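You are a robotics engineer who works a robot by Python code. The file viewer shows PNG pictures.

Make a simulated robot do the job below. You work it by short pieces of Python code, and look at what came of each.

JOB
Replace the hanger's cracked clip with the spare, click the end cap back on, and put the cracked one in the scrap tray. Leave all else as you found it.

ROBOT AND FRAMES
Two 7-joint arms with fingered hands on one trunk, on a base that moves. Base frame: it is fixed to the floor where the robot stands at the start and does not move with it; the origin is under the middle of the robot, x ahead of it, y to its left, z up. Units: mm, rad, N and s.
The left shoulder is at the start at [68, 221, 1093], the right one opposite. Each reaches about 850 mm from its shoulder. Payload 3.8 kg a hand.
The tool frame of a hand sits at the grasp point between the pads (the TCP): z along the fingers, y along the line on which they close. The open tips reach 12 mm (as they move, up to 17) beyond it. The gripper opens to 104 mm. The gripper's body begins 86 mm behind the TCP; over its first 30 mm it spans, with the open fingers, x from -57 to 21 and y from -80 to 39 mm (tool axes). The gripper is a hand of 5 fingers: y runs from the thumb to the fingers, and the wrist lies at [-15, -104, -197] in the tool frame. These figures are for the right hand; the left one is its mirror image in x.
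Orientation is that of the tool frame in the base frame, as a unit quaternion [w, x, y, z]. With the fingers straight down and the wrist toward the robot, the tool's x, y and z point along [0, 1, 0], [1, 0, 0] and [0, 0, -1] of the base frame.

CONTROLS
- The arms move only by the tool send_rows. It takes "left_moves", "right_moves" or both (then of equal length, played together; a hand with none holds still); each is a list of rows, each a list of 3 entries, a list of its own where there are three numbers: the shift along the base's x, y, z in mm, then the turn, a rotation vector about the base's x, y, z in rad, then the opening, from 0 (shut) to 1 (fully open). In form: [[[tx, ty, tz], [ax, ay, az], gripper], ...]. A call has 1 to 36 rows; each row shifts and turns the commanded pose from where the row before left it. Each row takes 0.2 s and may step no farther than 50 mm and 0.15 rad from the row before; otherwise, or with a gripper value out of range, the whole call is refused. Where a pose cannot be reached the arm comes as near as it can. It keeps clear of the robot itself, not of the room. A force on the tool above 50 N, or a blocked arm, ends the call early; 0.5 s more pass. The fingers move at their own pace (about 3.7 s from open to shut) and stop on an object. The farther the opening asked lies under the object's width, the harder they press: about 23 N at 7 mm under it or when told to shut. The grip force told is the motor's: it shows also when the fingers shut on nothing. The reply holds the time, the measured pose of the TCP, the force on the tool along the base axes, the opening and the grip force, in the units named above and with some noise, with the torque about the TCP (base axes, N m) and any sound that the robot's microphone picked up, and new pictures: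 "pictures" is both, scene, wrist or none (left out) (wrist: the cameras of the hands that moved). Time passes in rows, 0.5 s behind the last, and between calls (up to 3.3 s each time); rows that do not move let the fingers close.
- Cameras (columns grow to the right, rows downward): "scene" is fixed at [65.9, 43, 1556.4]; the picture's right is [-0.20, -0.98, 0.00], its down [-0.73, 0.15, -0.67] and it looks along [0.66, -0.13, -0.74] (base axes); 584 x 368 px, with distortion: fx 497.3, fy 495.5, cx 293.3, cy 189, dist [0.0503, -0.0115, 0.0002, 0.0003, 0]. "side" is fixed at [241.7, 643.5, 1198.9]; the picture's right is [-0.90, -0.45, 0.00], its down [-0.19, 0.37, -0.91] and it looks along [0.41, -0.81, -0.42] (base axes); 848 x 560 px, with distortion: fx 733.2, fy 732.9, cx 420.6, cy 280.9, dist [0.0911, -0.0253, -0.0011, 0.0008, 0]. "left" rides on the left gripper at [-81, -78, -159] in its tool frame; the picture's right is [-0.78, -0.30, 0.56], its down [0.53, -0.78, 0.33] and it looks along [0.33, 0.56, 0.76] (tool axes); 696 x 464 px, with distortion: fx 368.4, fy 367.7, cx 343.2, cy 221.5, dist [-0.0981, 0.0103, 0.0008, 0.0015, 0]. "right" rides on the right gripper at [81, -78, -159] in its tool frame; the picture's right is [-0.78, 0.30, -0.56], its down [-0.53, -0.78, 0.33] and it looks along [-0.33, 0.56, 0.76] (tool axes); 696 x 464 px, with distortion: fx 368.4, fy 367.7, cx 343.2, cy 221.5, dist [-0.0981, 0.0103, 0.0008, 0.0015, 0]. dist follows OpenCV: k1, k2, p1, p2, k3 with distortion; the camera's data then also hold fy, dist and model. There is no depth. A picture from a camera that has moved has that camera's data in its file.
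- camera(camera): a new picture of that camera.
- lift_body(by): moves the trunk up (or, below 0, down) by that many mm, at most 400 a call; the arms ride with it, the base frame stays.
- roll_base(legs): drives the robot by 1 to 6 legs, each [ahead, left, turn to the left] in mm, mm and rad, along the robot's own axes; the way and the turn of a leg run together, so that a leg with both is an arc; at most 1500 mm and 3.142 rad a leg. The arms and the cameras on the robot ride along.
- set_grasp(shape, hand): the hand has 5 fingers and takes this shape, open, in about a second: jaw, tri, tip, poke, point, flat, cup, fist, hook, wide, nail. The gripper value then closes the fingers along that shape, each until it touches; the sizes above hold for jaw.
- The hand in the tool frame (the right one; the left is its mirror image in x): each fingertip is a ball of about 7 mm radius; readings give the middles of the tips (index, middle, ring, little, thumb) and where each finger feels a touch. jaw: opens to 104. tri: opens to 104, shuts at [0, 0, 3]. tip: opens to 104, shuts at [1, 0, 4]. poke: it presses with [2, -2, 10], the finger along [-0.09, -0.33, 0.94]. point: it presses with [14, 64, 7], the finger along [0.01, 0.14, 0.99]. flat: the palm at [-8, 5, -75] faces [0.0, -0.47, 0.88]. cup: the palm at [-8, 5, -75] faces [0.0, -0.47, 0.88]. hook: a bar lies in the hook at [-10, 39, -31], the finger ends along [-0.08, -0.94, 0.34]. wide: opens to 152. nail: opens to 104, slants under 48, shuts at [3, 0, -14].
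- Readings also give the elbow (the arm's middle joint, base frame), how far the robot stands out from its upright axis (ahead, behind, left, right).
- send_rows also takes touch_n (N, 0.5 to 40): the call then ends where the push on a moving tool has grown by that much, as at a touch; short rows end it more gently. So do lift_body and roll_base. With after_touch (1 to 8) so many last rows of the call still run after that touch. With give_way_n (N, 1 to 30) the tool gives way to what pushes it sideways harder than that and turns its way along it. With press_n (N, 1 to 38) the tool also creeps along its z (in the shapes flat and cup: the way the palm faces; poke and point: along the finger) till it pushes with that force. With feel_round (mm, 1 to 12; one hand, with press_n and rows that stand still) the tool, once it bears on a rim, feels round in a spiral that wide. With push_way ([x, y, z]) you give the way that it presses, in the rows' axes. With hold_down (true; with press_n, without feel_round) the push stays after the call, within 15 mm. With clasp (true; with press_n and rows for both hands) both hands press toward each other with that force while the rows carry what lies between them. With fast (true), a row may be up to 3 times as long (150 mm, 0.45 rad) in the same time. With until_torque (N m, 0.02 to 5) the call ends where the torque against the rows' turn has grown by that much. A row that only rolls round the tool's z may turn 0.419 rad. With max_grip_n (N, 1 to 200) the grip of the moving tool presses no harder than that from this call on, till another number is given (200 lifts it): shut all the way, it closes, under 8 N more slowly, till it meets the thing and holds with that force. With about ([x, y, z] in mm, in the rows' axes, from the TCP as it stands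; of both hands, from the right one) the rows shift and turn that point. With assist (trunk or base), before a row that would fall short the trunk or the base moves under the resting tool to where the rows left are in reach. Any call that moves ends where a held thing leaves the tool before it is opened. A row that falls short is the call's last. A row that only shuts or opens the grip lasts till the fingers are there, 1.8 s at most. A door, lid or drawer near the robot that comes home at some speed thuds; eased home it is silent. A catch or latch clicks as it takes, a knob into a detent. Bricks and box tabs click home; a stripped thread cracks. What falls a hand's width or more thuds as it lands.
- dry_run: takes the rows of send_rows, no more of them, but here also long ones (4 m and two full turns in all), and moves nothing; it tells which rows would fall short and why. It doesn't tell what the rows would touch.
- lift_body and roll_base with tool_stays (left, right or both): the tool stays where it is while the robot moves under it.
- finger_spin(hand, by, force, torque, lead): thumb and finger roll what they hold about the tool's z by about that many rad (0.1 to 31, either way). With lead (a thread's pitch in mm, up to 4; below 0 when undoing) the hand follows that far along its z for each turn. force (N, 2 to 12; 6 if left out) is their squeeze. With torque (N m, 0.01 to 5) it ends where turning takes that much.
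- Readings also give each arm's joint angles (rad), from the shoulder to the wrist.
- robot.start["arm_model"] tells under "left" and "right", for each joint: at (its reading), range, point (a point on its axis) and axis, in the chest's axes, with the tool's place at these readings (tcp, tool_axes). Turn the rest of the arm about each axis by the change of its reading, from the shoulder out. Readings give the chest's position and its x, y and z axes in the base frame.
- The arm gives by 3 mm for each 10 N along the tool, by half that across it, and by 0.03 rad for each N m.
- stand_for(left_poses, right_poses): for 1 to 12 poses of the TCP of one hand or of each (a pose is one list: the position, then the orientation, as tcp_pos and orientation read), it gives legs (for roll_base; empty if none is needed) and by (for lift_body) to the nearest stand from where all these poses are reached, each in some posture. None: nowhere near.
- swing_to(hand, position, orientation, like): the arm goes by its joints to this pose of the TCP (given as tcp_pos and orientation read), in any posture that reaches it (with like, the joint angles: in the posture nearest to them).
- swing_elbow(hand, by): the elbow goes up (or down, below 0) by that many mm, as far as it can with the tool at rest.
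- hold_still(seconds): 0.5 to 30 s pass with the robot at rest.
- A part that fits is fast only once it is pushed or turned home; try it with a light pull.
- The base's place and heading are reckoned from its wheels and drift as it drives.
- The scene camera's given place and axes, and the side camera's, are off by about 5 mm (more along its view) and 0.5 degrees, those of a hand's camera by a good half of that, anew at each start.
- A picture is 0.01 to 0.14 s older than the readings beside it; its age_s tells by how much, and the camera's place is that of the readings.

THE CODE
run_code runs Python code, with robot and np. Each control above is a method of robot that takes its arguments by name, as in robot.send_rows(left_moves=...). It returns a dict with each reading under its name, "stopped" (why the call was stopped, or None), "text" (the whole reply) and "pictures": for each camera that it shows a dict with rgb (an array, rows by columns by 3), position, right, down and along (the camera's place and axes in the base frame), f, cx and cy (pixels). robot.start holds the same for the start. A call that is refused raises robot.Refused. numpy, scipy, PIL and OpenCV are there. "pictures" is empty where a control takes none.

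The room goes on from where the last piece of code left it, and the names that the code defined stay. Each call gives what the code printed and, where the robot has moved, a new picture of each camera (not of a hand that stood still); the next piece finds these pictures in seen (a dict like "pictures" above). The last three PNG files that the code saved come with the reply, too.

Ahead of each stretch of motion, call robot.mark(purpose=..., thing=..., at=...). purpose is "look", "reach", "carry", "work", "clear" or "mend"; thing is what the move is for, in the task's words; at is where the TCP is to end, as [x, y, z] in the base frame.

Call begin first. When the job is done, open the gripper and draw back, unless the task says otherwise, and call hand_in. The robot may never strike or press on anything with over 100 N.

Request:
begin()

```text
The code runs in /workdir/runs/start0.
time_s: 0.0
left_tcp_pos: [473.2, 112.1, 1002.4]
left_orientation: [0.0, 0.707, 0.707, 0.0]
left_contact_force: [0.6, -0.1, -0.6]
left_wrist_torque: [0.0, 0.0, -0.05]
left_opening: 103.9
left_grasp_force: 0.1
left_shape: jaw
left_fingertips: [[-6.4, 57.5, 3.8], [11.3, 58.3, 3.9], [27.1, 60.1, -0.2], [43.3, 57.4, -19.3], [-0.1, -58.2, 2.0]]
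left_joint angles: [1.283, 0.62, -0.703, 2.215, 0.84, -2.011, 1.018]
left_elbow: [297.1, 374.5, 995.3]
right_tcp_pos: [451.4, -321.8, 1012.0]
right_orientation: [0.0, 0.707, 0.707, 0.0]
right_contact_force: [-0.1, -0.7, 0.2]
right_wrist_torque: [0.01, 0.03, 0.0]
right_opening: 104.0
right_grasp_force: 0.0
right_shape: jaw
right_fingertips: [[5.9, 57.4, 2.5], [-11.1, 58.5, 3.7], [-27.7, 59.4, 0.1], [-43.1, 57.0, -18.8], [0.4, -59.2, 2.0]]
right_joint angles: [0.644, 1.789, -0.124, 2.246, 1.531, -1.176, 0.693]
right_elbow: [69.7, -509.0, 1159.6]
trunk travel left (down, up): [-176.0, 280.0]
robot x, y, heading: [1.5, 0.1, -0.005]
stands out: [549.0, 364.0, 446.0, 581.0]
chest position: [29.9, 0.4, 1101.0]
chest axes: [[0.9788, 0.0, -0.2046], [0.0, 1.0, 0.0001], [0.2046, -0.0001, 0.9788]]
at 0 s; pictures: scene, right, left, side
```

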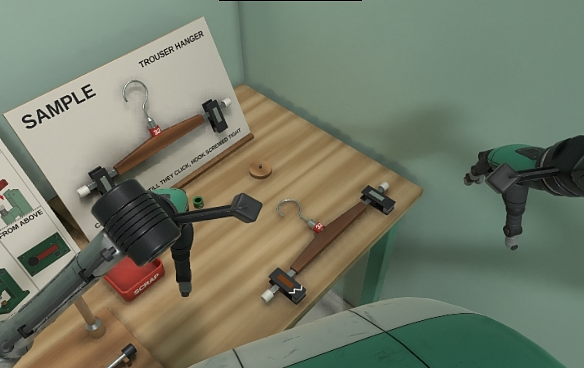

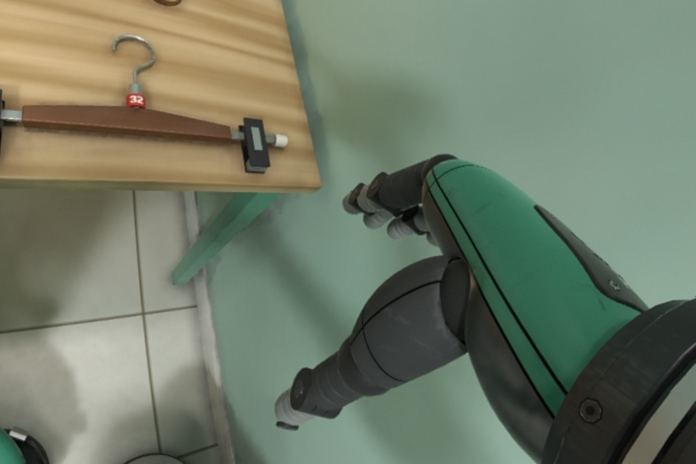

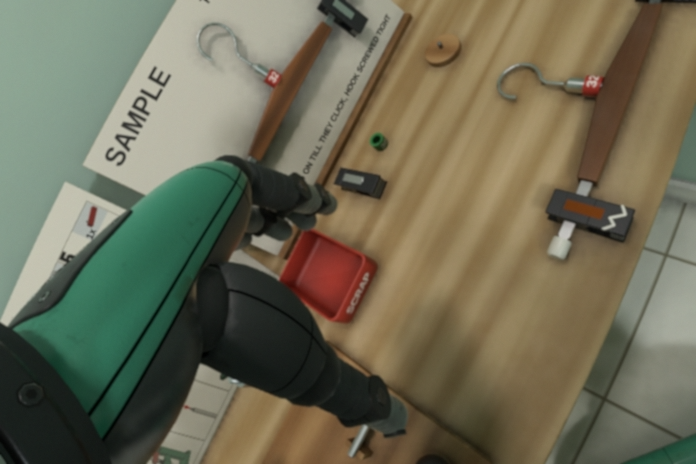

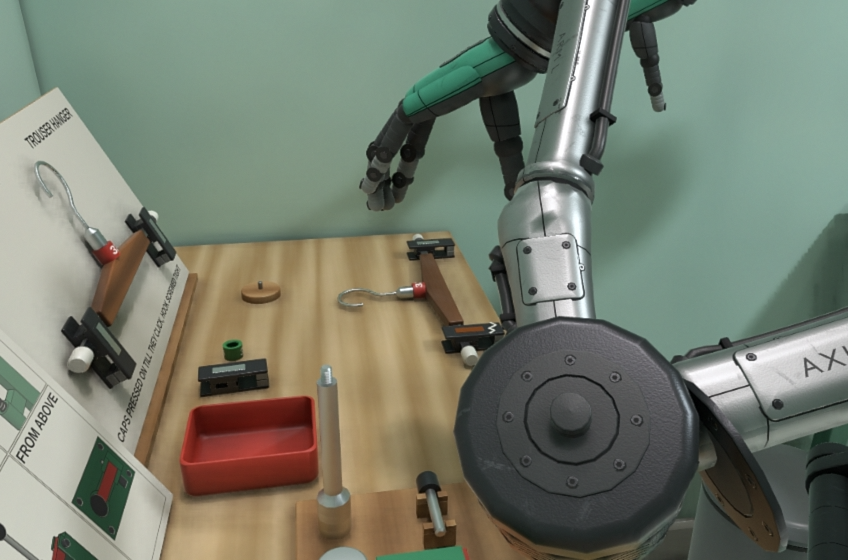

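```python
import cv2, os, pickle
from PIL import Image
print(robot.start.keys())
P0=robot.start['pictures']
for k,p in P0.items():
    print(k,{a:(b if a!='rgb' else b.shape) for a,b in p.items()})
def crop(p,box,s,name):
    im=Image.fromarray(p['rgb']).crop(box); im=im.resize((int(im.width*s),int(im.height*s)),Image.BICUBIC); im.save(name)
crop(P0['left'],(480,0,696,280),4,'a.png')
crop(P0['side'],(170,210,530,510),3,'b.png')
crop(P0['scene'],(60,70,420,330),3,'c.png')
print(robot.start['arm_model'])
```

```text
dict_keys(['stopped', 'text', 'time_s', 'left_tcp_pos', 'left_orientation', 'left_contact_force', 'left_wrist_torque', 'left_opening', 'left_grasp_force', 'left_shape', 'left_fingertips', 'left_joint angles', 'left_elbow', 'right_tcp_pos', 'right_orientation', 'right_contact_force', 'right_wrist_torque', 'right_opening', 'right_grasp_force', 'right_shape', 'right_fingertips', 'right_joint angles', 'right_elbow', 'trunk travel left (down, up)', 'robot x, y, heading', 'stands out', 'chest position', 'chest axes', 'pictures', 'arm_model'])
scene {'position': array([  65.9,   43. , 1556.4]), 'right': array([-0.1997, -0.9799,  0.    ]), 'down': array([-0.7264,  0.148 , -0.6711]), 'along': array([ 0.6576, -0.134 , -0.7413]), 'f': 497.3, 'cx': 293.3, 'cy': 189.0, 'fy': 495.5, 'dist': array([ 0.0503, -0.0115,  0.0002,  0.0003,  0.    ]), 'model': 'radial', 'age_s': 0.061, 'rgb': (368, 584, 3)}
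right {'position': array([ 375.5, -241.4, 1170.1]), 'right': array([ 0.2963, -0.7767,  0.5558]), 'down': array([-0.778 , -0.5338, -0.3311]), 'along': array([ 0.5539, -0.3342, -0.7625]), 'f': 368.4, 'cx': 343.2, 'cy': 221.5, 'fy': 367.7, 'dist': array([-0.0981,  0.0103,  0.0008,  0.0015,  0.    ]), 'model': 'radial', 'age_s': 0.047, 'rgb': (464, 696, 3)}
left {'position': array([ 394.6,   30.9, 1162. ]), 'right': array([-0.297 , -0.7763, -0.556 ]), 'down': array([-0.7769,  0.5349, -0.3321]), 'along': array([ 0.5552,  0.3334, -0.762 ]), 'f': 368.4, 'cx': 343.2, 'cy': 221.5, 'fy': 367.7, 'dist': array([-0.0981,  0.0103,  0.0008,  0.0015,  0.    ]), 'model': 'radial', 'age_s': 0.024, 'rgb': (464, 696, 3)}
side {'position': array([ 241.7,  643.5, 1198.9]), 'right': array([-0.895, -0.446,  0.   ]), 'down': array([-0.1864,  0.3741, -0.9085]), 'along': array([ 0.4051, -0.8131, -0.418 ]), 'f': 733.2, 'cx': 420.6, 'cy': 280.9, 'fy': 732.9, 'dist': array([ 0.0911, -0.0253, -0.0011,  0.0008,  0.    ]), 'model': 'radial', 'age_s': 0.08, 'rgb': (560, 848, 3)}
{'left': {'at': [1.28299, 0.62046, -0.70284, 2.21412, 0.83898, -2.0101, 1.01683], 'range': [[-1.15192, 2.96706], [-0.40143, 2.56563], [-2.56563, 2.56563], [0.03491, 2.51327], [-2.86234, 2.86234], [-2.00713, 2.00713], [-3.00197, 3.00197]], 'point': [[39.7, 152.1, 0.2], [39.7, 221.2, 0.2], [108.0, 272.1, -20.0], [284.6, 375.4, -48.7], [312.6, 299.0, 23.9], [311.2, 127.4, 166.4], [352.5, 127.4, 130.1]], 'axis': [[0.0, -1.0, 0.0001], [0.2837, 0.0, 0.9589], [-0.7802, -0.5814, 0.2308], [0.242, -0.6208, -0.7457], [0.0065, 0.7695, -0.6386], [-0.5601, -0.5262, -0.6398], [-0.7525, 0.0002, 0.6586]], 'slides': [False, False, False, False, False, False, False], 'tcp': [453.7, 112.4, -5.3], 'tool_axes': [[0.0, 1.0, -0.0003], [0.9788, 0.0, 0.2046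], [0.2046, -0.0003, -0.9788]]}, 'right': {'at': [0.64403, 1.78861, -0.12427, 2.24589, 1.531, -1.17635, 0.69237], 'range': [[-1.15192, 2.96706], [-0.40143, 2.56563], [-2.56563, 2.56563], [0.03491, 2.51327], [-2.86234, 2.86234], [-2.00713, 2.00713], [-3.00197, 3.00197]], 'point': [[39.7, -152.0, 0.2], [39.7, -221.0, 0.2], [28.3, -306.6, 15.4], [27.4, -507.0, 65.5], [119.9, -468.1, 108.2], [288.8, -336.7, 171.1], [330.1, -336.7, 134.9]], 'axis': [[0.0, -1.0, 0.0001], [-0.7996, 0.0, -0.6006], [-0.1298, -0.9764, 0.1728], [-0.4828, 0.2144, 0.849], [0.7572, 0.5893, 0.2818], [0.4204, -0.7698, 0.4803], [0.7525, 0.0, -0.6586]], 'slides': [False, False, False, False, False, False, False], 'tcp': [431.4, -321.7, -0.6], 'tool_axes': [[0.0, 1.0, 0.0], [0.9788, 0.0, 0.2046], [0.2046, 0.0, -0.9788]]}}
at 0 s; pictures: a.png, b.png, c.png
```

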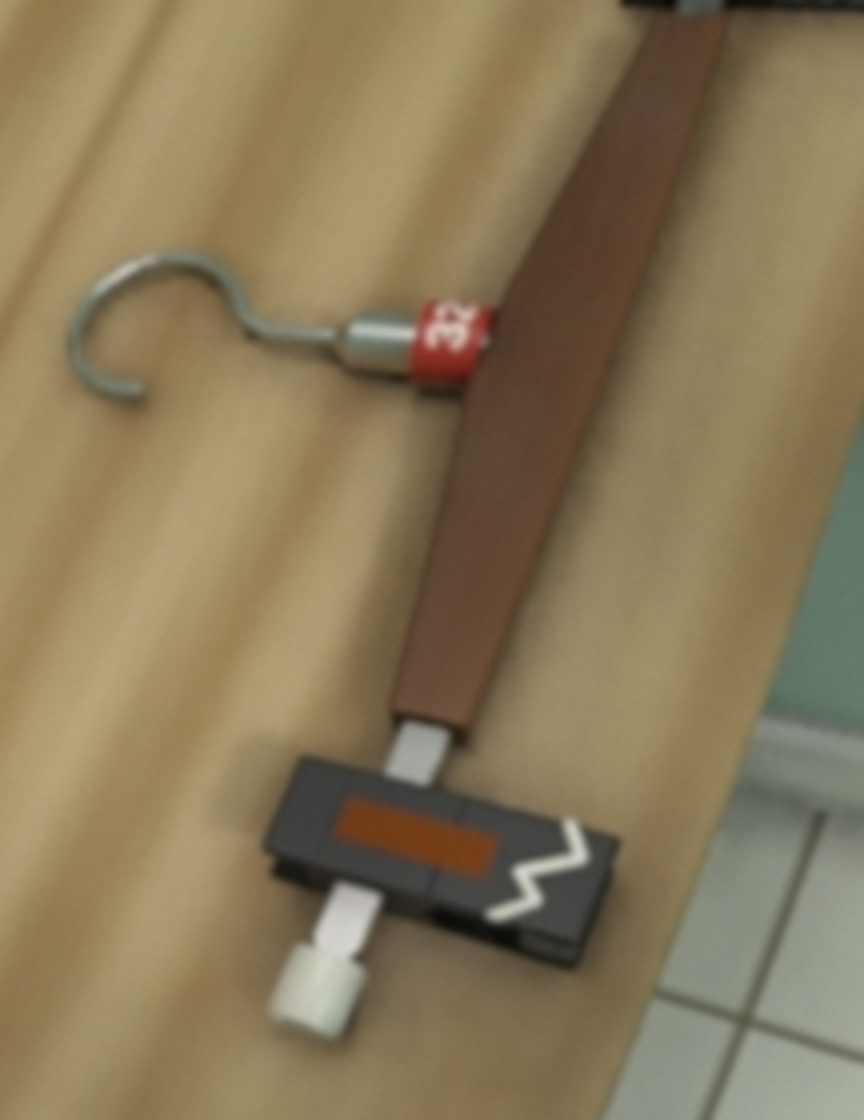

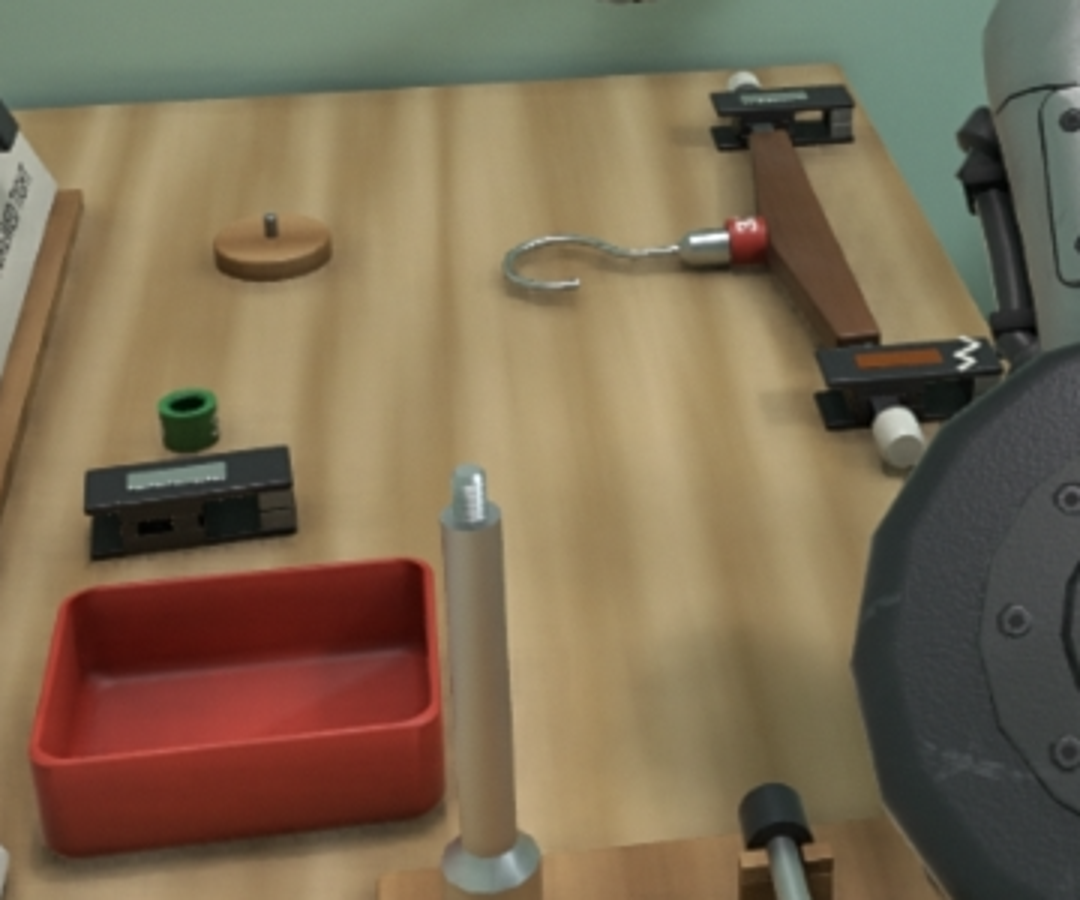

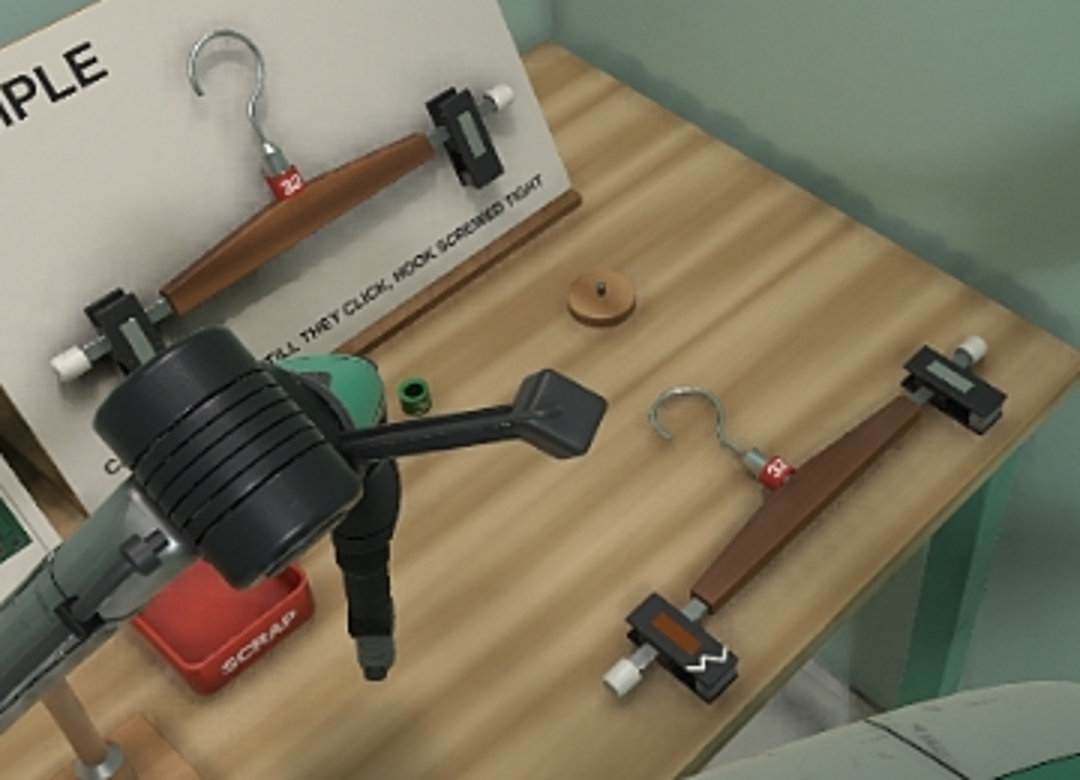

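```python
from scipy.spatial.transform import Rotation as Rot
from scipy.optimize import least_squares
np.set_printoptions(precision=2,suppress=True,linewidth=150)
def K(p): return np.array([[p['f'],0,p['cx']],[0,p['fy'],p['cy']],[0,0,1.]])
def Rc(p): return np.array([p['right'],p['down'],p['along']]).T
def ray(p,uv):
    n=cv2.undistortPointsIter(np.array([[uv]],float),K(p),np.array(p['dist'],float),None,None,(3,50,1e-10))[0,0]
    d=Rc(p)@np.array([n[0],n[1],1]); return np.array(p['position'],float),d/np.linalg.norm(d)
def proj(p,X):
    X=np.atleast_2d(np.array(X,float)); c=(X-p['position'])@Rc(p)
    return cv2.projectPoints(c,np.zeros(3),np.zeros(3),K(p),np.array(p['dist'],float))[0][:,0]
def onz(p,uv,z):
    o,d=ray(p,uv); return o+d*(z-o[2])/d[2]
def tri(*obs):
    A=np.zeros((3,3));b=np.zeros(3);rs=[]
    for p,uv in obs:
        o,d=ray(p,uv);M=np.eye(3)-np.outer(d,d);A+=M;b+=M@o;rs.append((o,M))
    X=np.linalg.solve(A,b); return X,np.array([np.linalg.norm(M@(X-o)) for o,M in rs])
def avg(cam,n=8):
    ps=[robot.camera(camera=cam)['pictures'][cam] for i in range(n)]
    p=dict(ps[0]); p['rgb']=np.clip(np.mean([q['rgb'].astype(float) for q in ps],0)+.5,0,255).astype(np.uint8)
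    for k in ['position','right','down','along']: p[k]=np.mean([q[k] for q in ps],0)
    return p
from PIL import ImageDraw
def view(p,box,s,name,pts=None,gam=1.0,step=10,lines=None):
    a=(255*(p['rgb']/255.)**gam).astype(np.uint8)
    im=Image.fromarray(a).crop(box); im=im.resize((int(im.width*s),int(im.height*s)),Image.BICUBIC)
    d=ImageDraw.Draw(im)
    f=lambda u,v:((u+.5-box[0])*s,(v+.5-box[1])*s)
    for u in range((box[0]//step+1)*step,box[2],step):
        x,_=f(u,0); d.line([(x,0),(x,8)],fill=(255,255,0)); d.text((x-8,9),str(u),fill=(255,255,0))
    for v in range((box[1]//step+1)*step,box[3],step):
        _,y=f(0,v); d.line([(0,y),(8,y)],fill=(255,255,0)); d.text((10,y-5),str(v),fill=(255,255,0))
    if pts is not None:
        for u,v in proj(p,pts):
            x,y=f(u,v); d.ellipse([x-2,y-2,x+2,y+2],fill=(0,255,255))
    if lines is not None:
        for L in lines:
            q=[f(*w) for w in proj(p,L)]; d.line(q,fill=(0,255,255))
    im.save(name)
r=robot.camera(camera='scene'); print(r['text'])
A0={c:avg(c) for c in ['scene','side','left','right']}
r=robot.camera(camera='scene'); print(r['text'])
view(A0['left'],(530,165,650,275),9,'a.png',gam=.7)
view(A0['side'],(425,305,515,375),11,'b.png',gam=.7)
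view(A0['scene'],(250,255,320,315),14,'c.png',gam=.7)
```

```text
taken
taken
at 0 s; pictures: a.png, b.png, c.png
```

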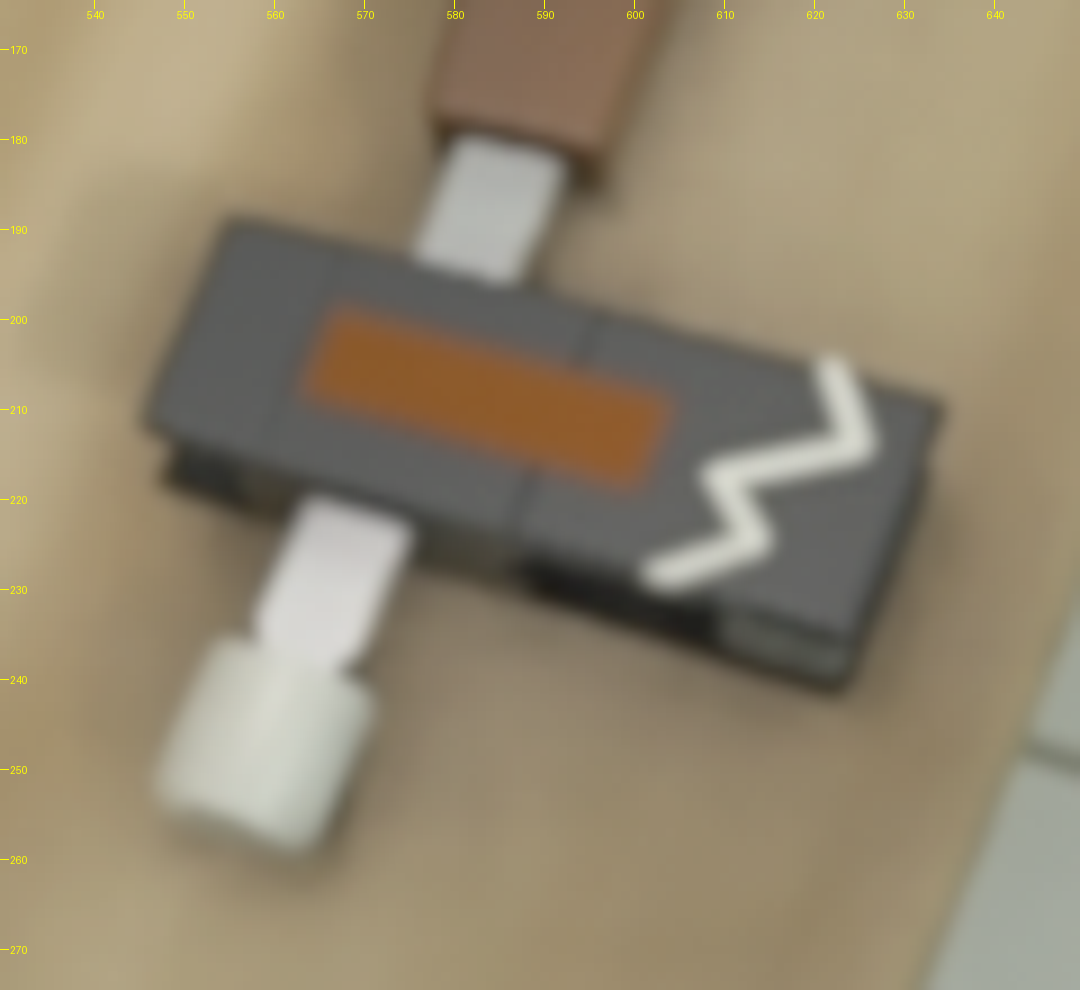

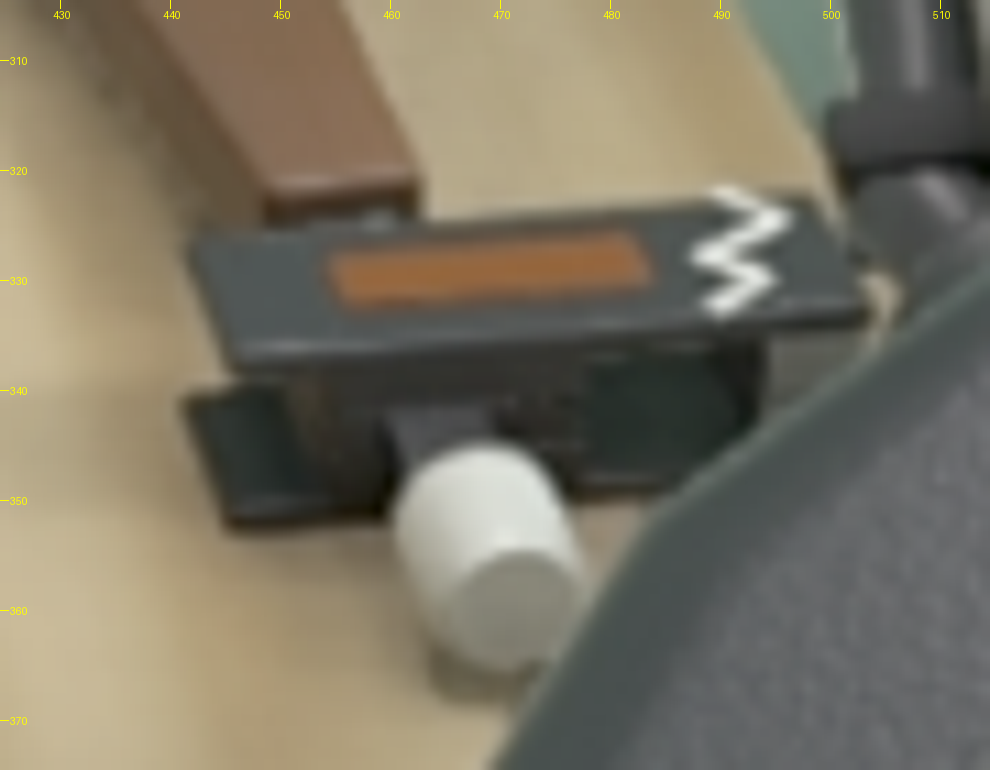

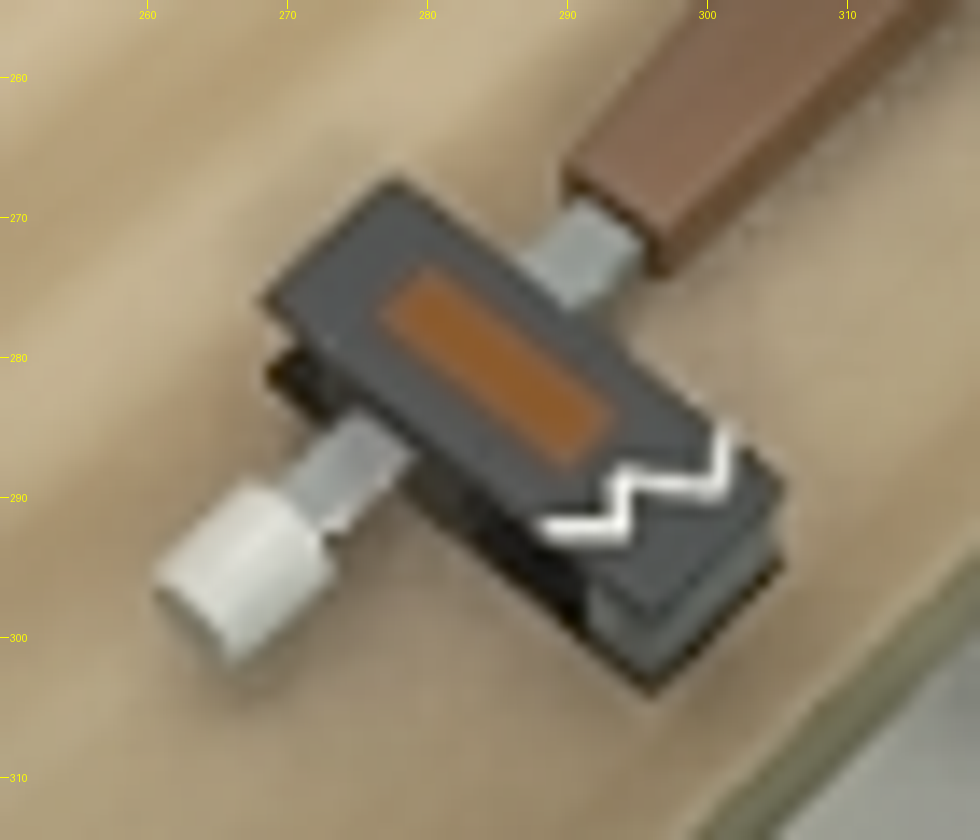

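```python
view(A0['left'],(320,20,475,210),6,'a.png',gam=.7)
view(A0['side'],(185,330,285,405),11,'b.png',gam=.55)
view(A0['side'],(230,225,470,320),5,'c.png',gam=.7)
```

```text
at 0 s; pictures: a.png, b.png, c.png
```

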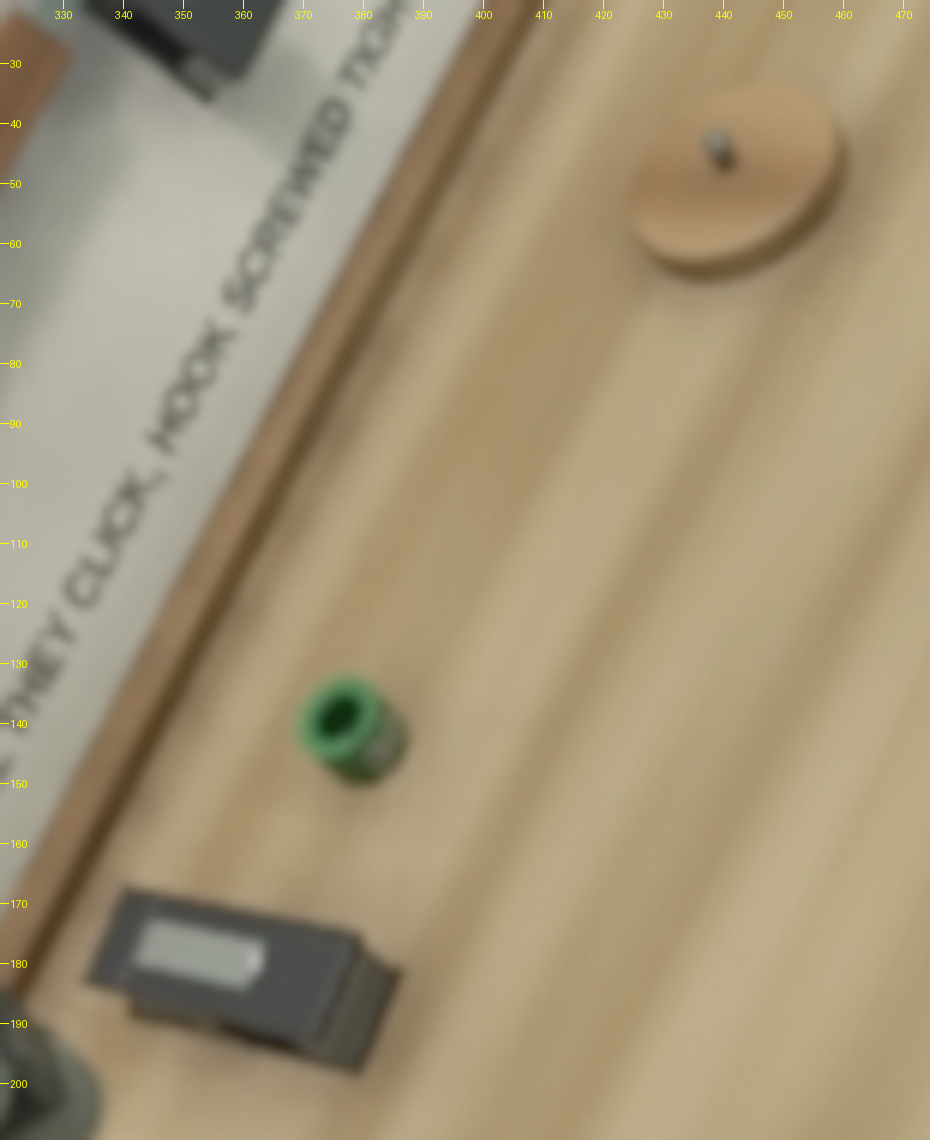

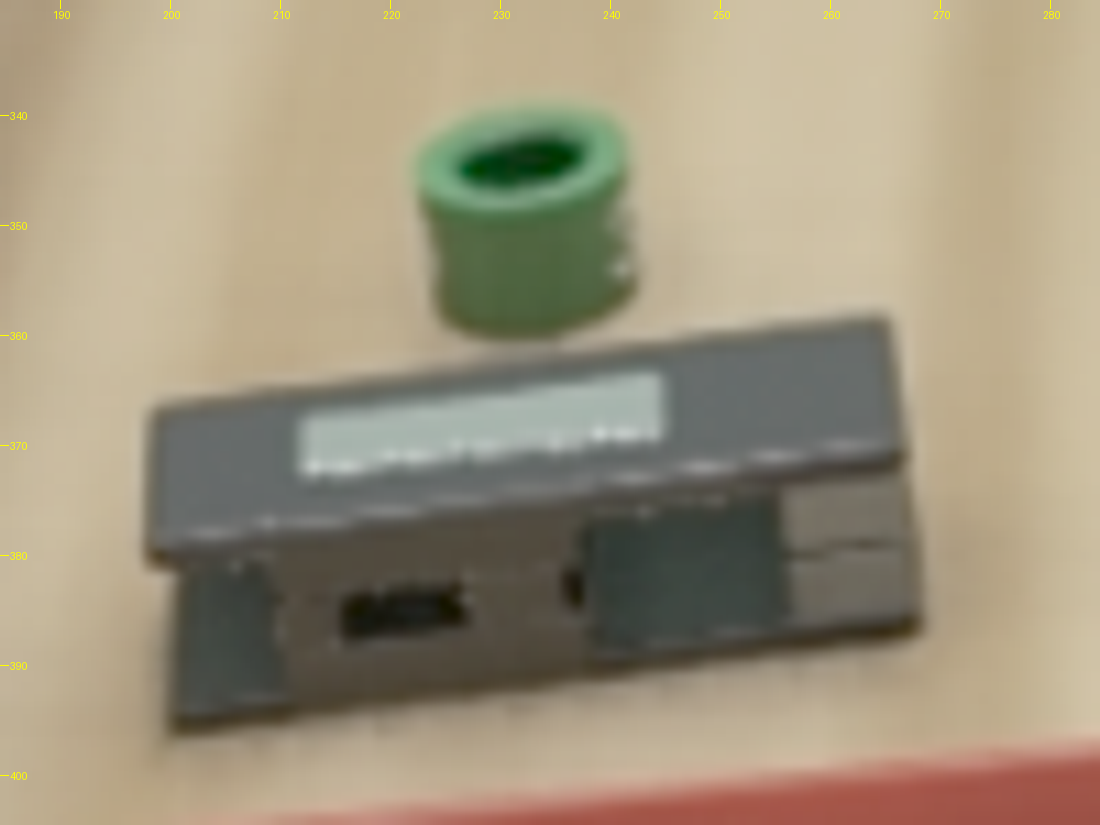

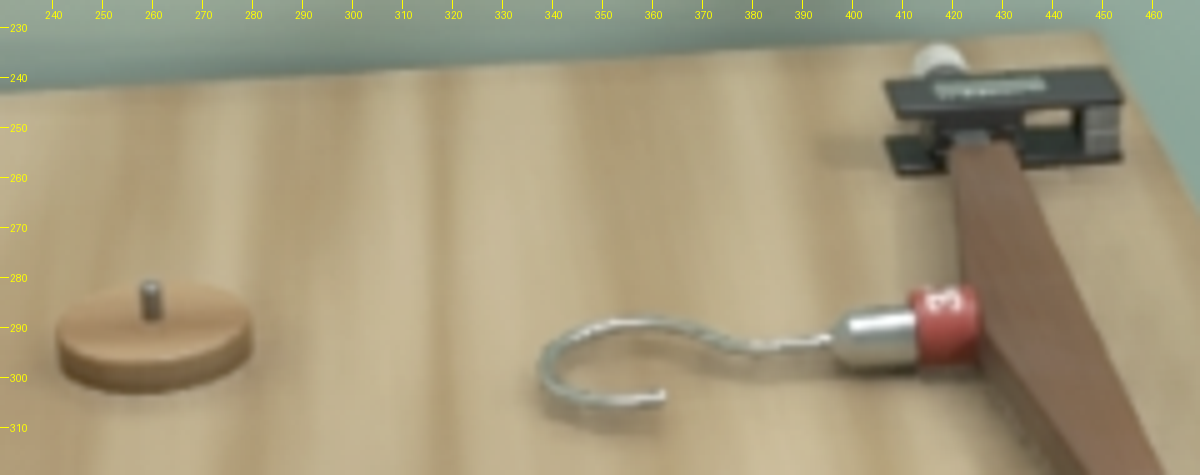

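```python
view(A0['right'],(0,20,330,200),4,'a.png',gam=.7,step=20)
view(A0['scene'],(240,150,430,250),7,'b.png',gam=.7)
view(A0['side'],(0,130,220,480),3.5,'c.png',gam=.7,step=20)
```

```text
at 0 s; pictures: a.png, b.png, c.png
```

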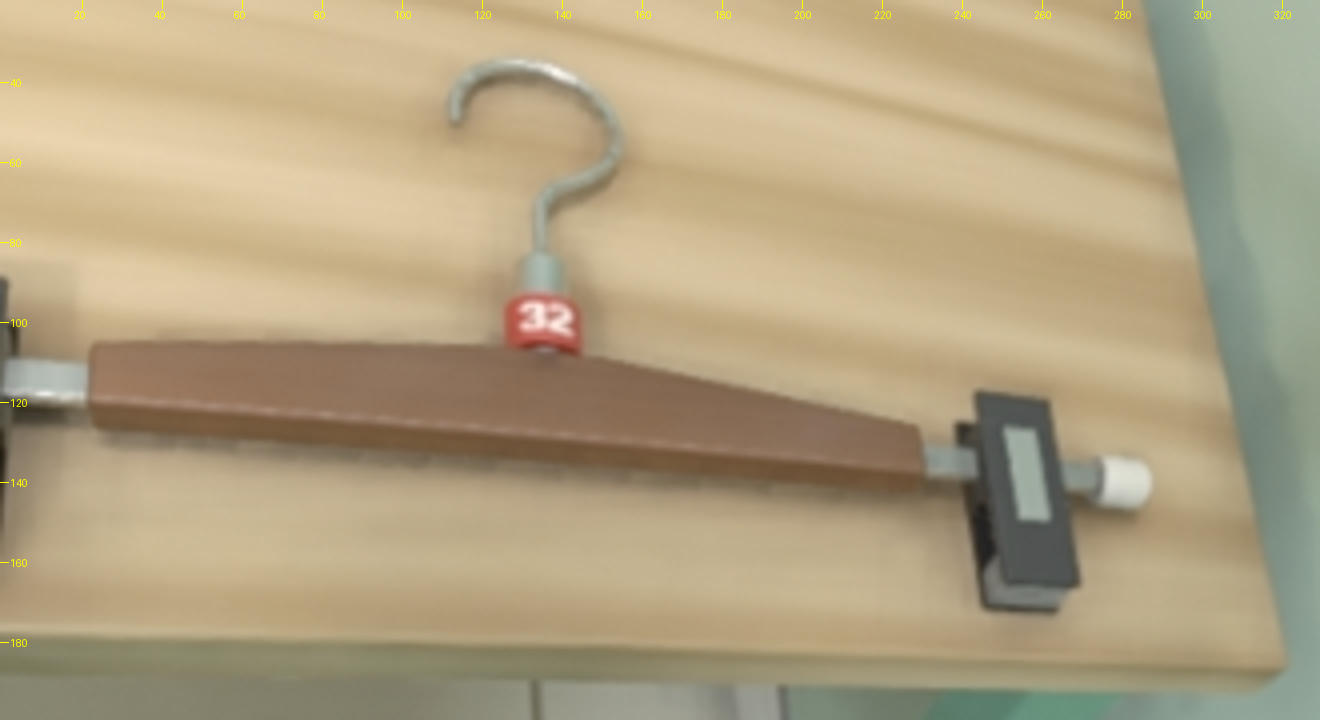

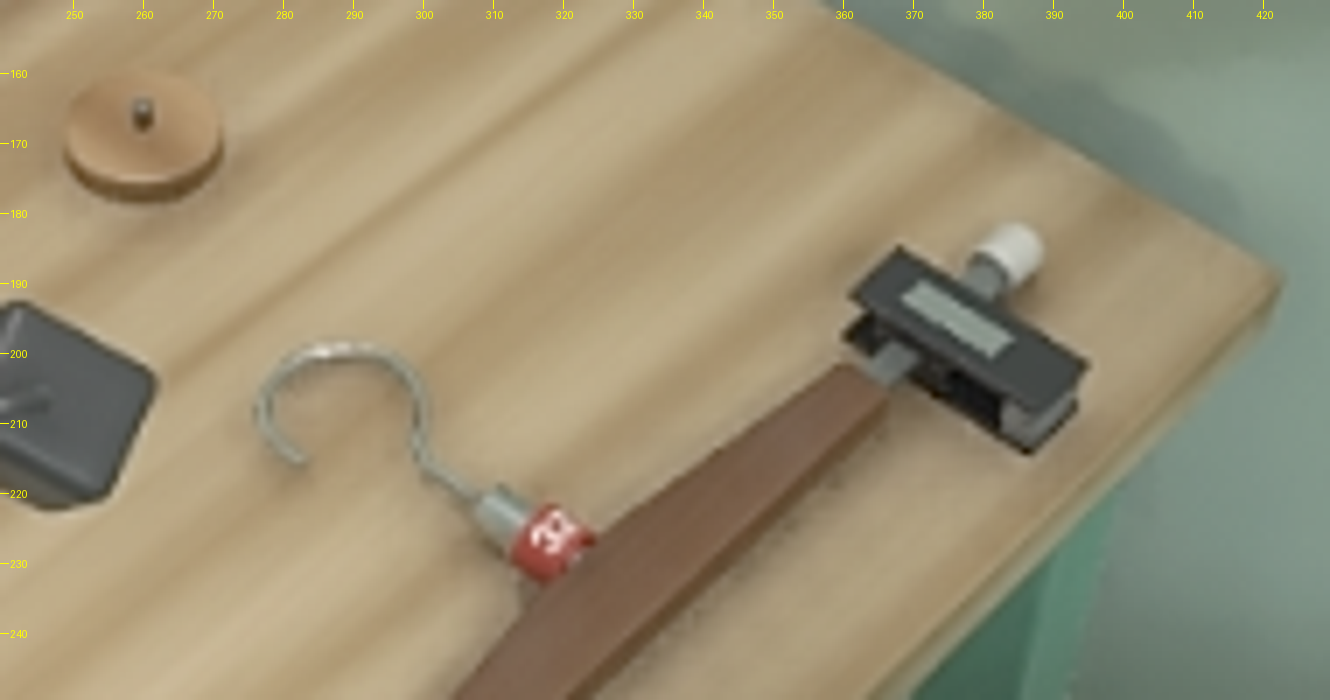

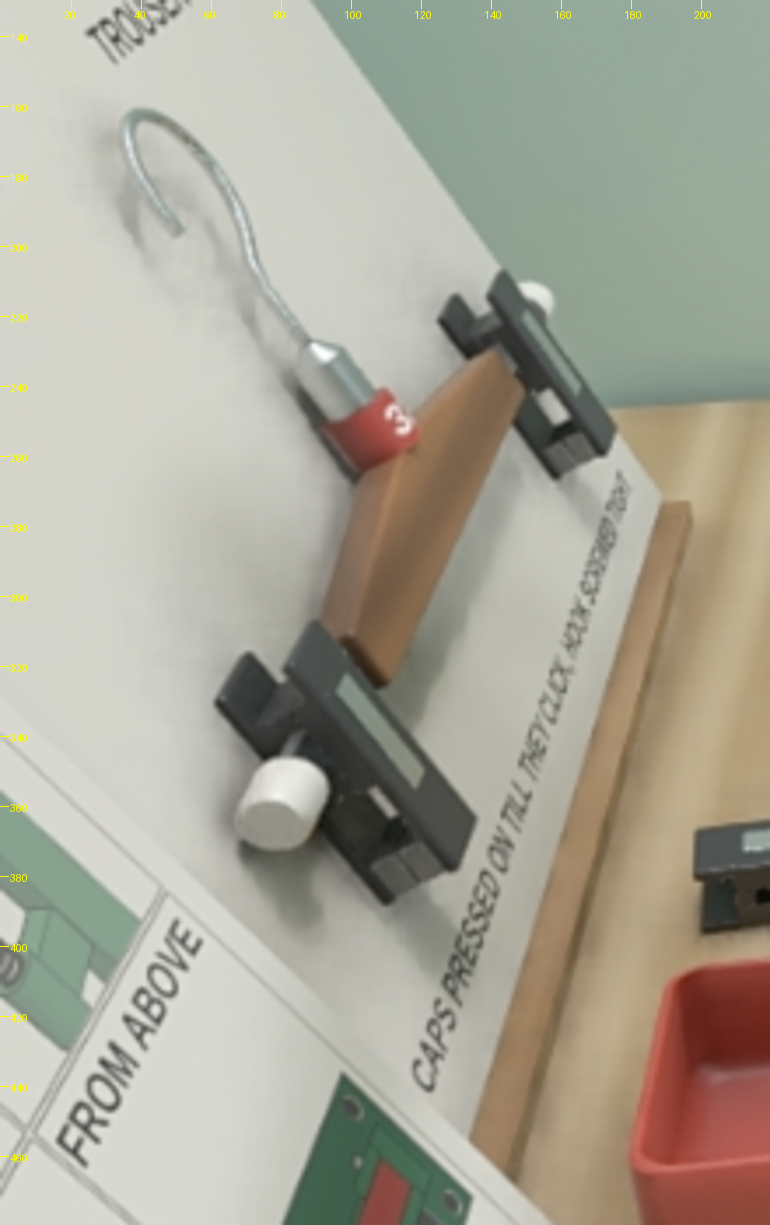

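```python
F={
'cA':dict(left=(555.0,187.9),side=(441.3,326.2),scene=(277.7,266.6),right=(1.5,88.5)),
'cB':dict(left=(544.9,211.6),side=(445.5,336.8),scene=(267.7,275.8)),
'cC':dict(left=(634.7,209.0),side=(498.3,321.8),scene=(305.7,289.2)),
'cD':dict(left=(624.3,235.7),side=(503.5,332.5),scene=(296,298.5)),
'or':dict(left=(583.5,208.8),side=(469,329.1),scene=(285,280.6)),
'hooktip':dict(left=(516,97.5),side=(362,303.8),scene=(282.7,215.7),right=(113.2,50)),
'peg':dict(left=(438.6,43.2),side=(259.4,281.5),scene=(259.7,164.7)),
'rA':dict(right=(243,117),scene=(360.3,191.5),side=(408.7,246.8)),
'rB':dict(right=(261.5,119.2),scene=(367.8,184.4),side=(406,240.7)),
'rC':dict(right=(250,164.8),scene=(387.3,209),side=(454.2,244.2)),
'rD':dict(right=(269.3,165.7),scene=(395.2,201.4),side=(450.3,237.8)),
'corner':dict(right=(321,184.5),scene=(422.7,188.5),side=(449,230.7)),
'ring':dict(left=(376,139),side=(232,344),scene=(197.6,199.5)),
'sA':dict(left=(340.3,167),side=(198.2,366.3)),
'sB':dict(left=(333.5,182.7),side=(197.7,378.7)),
'sC':dict(left=(379.3,175),side=(265.2,358.2)),
'sD':dict(left=(372,192),side=(266.7,370.3)),
'sDb':dict(left=(379.3,198.8),side=(268.5,387.2)),
'cBb':dict(left=(547,218.5),side=(445,353),scene=(268.3,281.7)),
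'cDb':dict(left=(623,242),scene=(296,304.3)),
'wL1':dict(left=(577.5,177),side=(448.7,321.7),scene=(289.7,266.2),right=(22.5,105)),
'wL2':dict(left=(596,181.3),side=(462.3,320.5),scene=(296.7,271.3),right=(21.7,119)),
'wR1':dict(side=(419.5,253.2),scene=(359.7,201.3),right=(229,126)),
'wR2':dict(side=(431.5,252.8),scene=(366,205.7),right=(230.3,137.5)),
'capL':dict(left=(558.7,247.3),side=(469,355),scene=(266.8,295.2)),
}
cams=['scene','side','left','right']
def adj(p,v):
    q=dict(p); R=Rot.from_rotvec(v[3:]).as_matrix()
    q['position']=p['position']+v[:3]
    for k in ['right','down','along']: q[k]=R@p[k]
    return q
names=list(F)
X0=[]
for n in names:
    X,e=tri(*[(A0[c],uv) for c,uv in F[n].items()]); X0.append(X); print(n,X,e)
sig={'scene':(4,.006),'side':(4,.006),'left':(2,.0035),'right':(2,.0035)}
def res(v):
    out=[];C={c:adj(A0[c],v[6*i:6*i+6]) for i,c in enumerate(cams)}
    for i,c in enumerate(cams): out+=list(v[6*i:6*i+3]/sig[c][0])+list(v[6*i+3:6*i+6]/sig[c][1])
    X=v[24:].reshape(-1,3)
    for j,n in enumerate(names):
        for c,uv in F[n].items(): out+=list((proj(C[c],X[j])[0]-uv)/.4)
    return np.array(out)
s=least_squares(res,np.r_[np.zeros(24),np.ravel(X0)],loss='soft_l1',x_scale='jac')
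CV={c:s.x[6*i:6*i+6] for i,c in enumerate(cams)}
for c in cams: print(c,CV[c][:3],CV[c][3:]*1000)
XX=dict(zip(names,s.x[24:].reshape(-1,3)))
for n in names: print(n,XX[n])
print(np.sqrt(np.mean(s.fun[24:]**2))*.4)
B0={c:adj(A0[c],CV[c]) for c in cams}
for a,b in [('cA','cB'),('cC','cD'),('cA','cC'),('cB','cD'),('rA','rB'),('rA','rC'),('sA','sB'),('sC','sD'),('sA','sC'),('sB','sD'),('wL1','wL2'),('wL2','wR2'),('wL1','wR1')]:
    d=XX[a]-XX[b]; print(a,b,np.linalg.norm(d).round(1),np.degrees(np.arctan2(d[1],d[0])).round(1))
```

```text
cA [549.8  -28.74 802.72] [1.94 0.85 5.2  3.27]
cB [535.73  -8.12 803.2 ] [3.16 1.25 3.92]
cC [495.99 -67.88 803.54] [3.47 1.6  3.96]
cD [481.64 -47.7  802.98] [4.05 1.69 4.28]
or [519.3  -35.98 803.71] [3.48 1.53 4.32]
hooktip [674.6  -61.55 788.11] [1.68 0.46 5.32 4.48]
peg [815.67 -37.51 801.  ] [1.   1.79 2.79]
rA [ 694.01 -224.99  802.46] [4.86 5.21 0.44]
rB [ 709.29 -245.29  802.36] [4.87 5.64 0.81]
rC [ 639.34 -263.52  802.57] [4.62 4.87 0.25]
rD [ 654.78 -284.33  802.64] [4.82 5.   0.26]
corner [ 692.77 -360.96  782.34] [3.8  5.48 1.68]
ring [745.79 101.17 796.73] [1.82 1.78 3.39]
sA [735.54 162.65 803.2 ] [0. 0.]
sB [719.86 180.81 802.99] [0.05 0.05]
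sC [684.86 118.88 802.44] [0.25 0.25]
sD [669.3  137.05 802.12] [0.04 0.04]
sDb [668.42 137.82 782.5 ] [0.1 0.1]
cBb [536.34  -8.31 782.38] [3.01 1.42 4.03]
cDb [472.65 -44.17 808.41] [0.35 0.35]
wL1 [549.72 -50.85 797.9 ] [2.59 1.26 5.04 3.39]
wL2 [536.67 -60.66 798.17] [2.75 1.4  4.87 2.94]
wR1 [ 672.5  -217.69  798.86] [0.27 4.76 4.94]
wR2 [ 658.45 -226.72  799.16] [0.48 4.96 4.52]
capL [503.55  -0.35 792.73] [3.72 1.46 4.38]
scene [-2.43 -1.49  1.26] [ 1.88  6.08 -0.68]
side [-0.75 -1.92  0.27] [-1.03  2.16 -1.2 ]
left [ 1.75  0.45 -4.96] [-0.07  0.1  -1.32]
right [-0.65  0.34  2.22] [ 0.44 -2.43  1.63]
cA [546.77 -28.31 803.97]
cB [531.99  -8.16 803.82]
cC [492.74 -67.51 803.87]
cD [478.35 -47.55 803.15]
or [515.63 -35.73 804.22]
hooktip [670.34 -61.08 789.69]
peg [808.54 -36.78 802.05]
rA [ 689.21 -224.52  804.17]
rB [ 704.2  -244.54  804.13]
rC [ 635.06 -263.12  804.06]
rD [ 650.24 -283.45  804.29]
corner [ 687.92 -359.93  784.19]
ring [740.03 100.48 797.27]
sA [732.43 160.64 803.66]
sB [717.05 178.58 803.32]
sC [681.69 117.39 803.46]
sD [666.4  135.28 802.97]
sDb [665.55 136.06 783.46]
cBb [532.6   -8.26 783.06]
cDb [478.65 -47.81 783.08]
wL1 [546.62 -50.41 799.18]
wL2 [533.77 -60.08 799.31]
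wR1 [ 667.98 -217.35  800.45]
wR2 [ 654.05 -226.53  800.73]
capL [500.07  -0.39 793.14]
0.17966132469678475
cA cB 25.0 -53.7
cC cD 24.6 -54.2
cA cC 66.7 36.0
cB cD 66.6 36.3
rA rB 25.0 126.8
rA rC 66.5 35.5
sA sB 23.6 -49.4
sC sD 23.5 -49.5
sA sC 66.7 40.4
sB sD 66.6 40.5
wL1 wL2 16.1 37.0
wL2 wR2 205.4 125.9
wL1 wR1 206.4 126.0
at 0 s; pictures: none, as the robot has not moved
```

```python
def ortho(p,c,ang,z,w,hh,s,name=None,gam=.7,grid=10,pts=None):
    # top view: right = -u (toward hanger's right), up = h
    hv=np.array([np.cos(ang),np.sin(ang),0]); rv=np.array([np.sin(ang),-np.cos(ang),0])
    a=np.arange(w[0],w[1],1/s); b=np.arange(hh[1],hh[0],-1/s)
    aa,bb=np.meshgrid(a,b)
    X=np.array([c[0],c[1],z])+aa[...,None]*rv+bb[...,None]*hv
    cc=(X-p['position'])@Rc(p); x=cc[...,0]/cc[...,2]; y=cc[...,1]/cc[...,2]; r2=x*x+y*y; k1,k2,p1,p2,_=p['dist']
    rad=1+k1*r2+k2*r2*r2
    U=(x*rad+2*p1*x*y+p2*(r2+2*x*x))*p['f']+p['cx']; V=(y*rad+p1*(r2+2*y*y)+2*p2*x*y)*p['fy']+p['cy']
    im=cv2.remap(p['rgb'],U.astype(np.float32),V.astype(np.float32),cv2.INTER_CUBIC)
    im=Image.fromarray((255*(im/255.)**gam).astype(np.uint8)); d=ImageDraw.Draw(im)
    for g in range(int(np.ceil(w[0]/grid))*grid,int(w[1]),grid):
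        x=(g-w[0])*s; d.line([(x,0),(x,8)],fill=(255,255,0)); d.text((x-6,9),str(g),fill=(255,255,0))
        for g2 in range(int(np.ceil(hh[0]/grid))*grid,int(hh[1]),grid):
            y=(hh[1]-g2)*s; d.ellipse([x-1,y-1,x+1,y+1],fill=(0,255,255))
    for g2 in range(int(np.ceil(hh[0]/grid))*grid,int(hh[1]),grid):
        y=(hh[1]-g2)*s; d.text((2,y-5),str(g2),fill=(255,255,0))
    if pts is not None:
        for q in pts:
            q=np.array(q)-np.array([c[0],c[1],0]); x=(q@rv-w[0])*s; y=(hh[1]-q@hv)*s; d.ellipse([x-3,y-3,x+3,y+3],outline=(255,0,0))
    if name: im.save(name)
    return im
ang=np.radians(36.0); O=np.array([500.2,-0.4,0])
hv=np.array([np.cos(ang),np.sin(ang),0]); uv_=np.array([-np.sin(ang),np.cos(ang),0]); sv=-uv_; zv=np.array([0,0,1.])
def W(s,h,z): return O+s*sv+h*hv+z*zv
def H(X): X=np.array(X)-O; return np.stack([X@sv,X@hv,X@zv],-1)
for n in names: print(n,H(XX[n]))
ortho(B0['scene'],O,ang,783,(-380,450),(-120,420),1.5,'a.png',grid=50)
ortho(B0['left'],O,ang,817,(-250,150),(-80,340),2.5,'b.png',grid=20)
view(A0['side'],(340,70,560,230),5,'c.png',gam=.6)
print(H(tri((B0['side'],(311,399)),(B0['left'],(376,262)),(B0['scene'],(163,261)))[0]), H(tri((B0['side'],(316,448)),(B0['left'],(336,321)),(B0['scene'],(125,292)))[0]))
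print(H([0,0,0]),H([68,221,1093]),H([68,-221,1093]))
```

```text
cA [ 49.95  21.27 803.97]
cB [ 24.97  21.16 803.82]
cC [ 49.91 -45.48 803.87]
cD [ 25.31 -45.39 803.15]
or [ 37.65  -8.29 804.22]
hooktip [149.1  101.98 789.69]
peg [210.67 228.07 802.05]
rA [292.41  21.18 804.17]
rB [317.42  21.54 804.13]
rC [291.82 -45.32 804.06]
rD [317.18 -44.99 804.29]
corner [401.2  -59.46 784.19]
ring [ 59.35 253.33 797.27]
sA [  6.22 282.54 803.66]
sB [-17.34 280.64 803.32]
sC [ 11.39 216.06 803.46]
sD [-12.08 214.21 802.97]
sDb [-13.21 213.97 783.46]
cBb [ 25.41  21.59 783.06]
cDb [ 25.69 -45.3  783.08]
wL1 [ 67.75   8.16 799.18]
wL2 [ 68.02  -7.92 799.31]
wR1 [274.13   8.22 800.45]
wR2 [273.37  -8.45 800.73]
capL [ -0.08  -0.1  793.14]
[-84.46 169.26 810.25] [-164.67  169.08  815.83]
[-294.33 -404.44    0.  ] [-433.16 -219.52 1093.  ] [ -75.57 -479.32 1093.  ]
at 0 s; pictures: a.png, b.png, c.png
```

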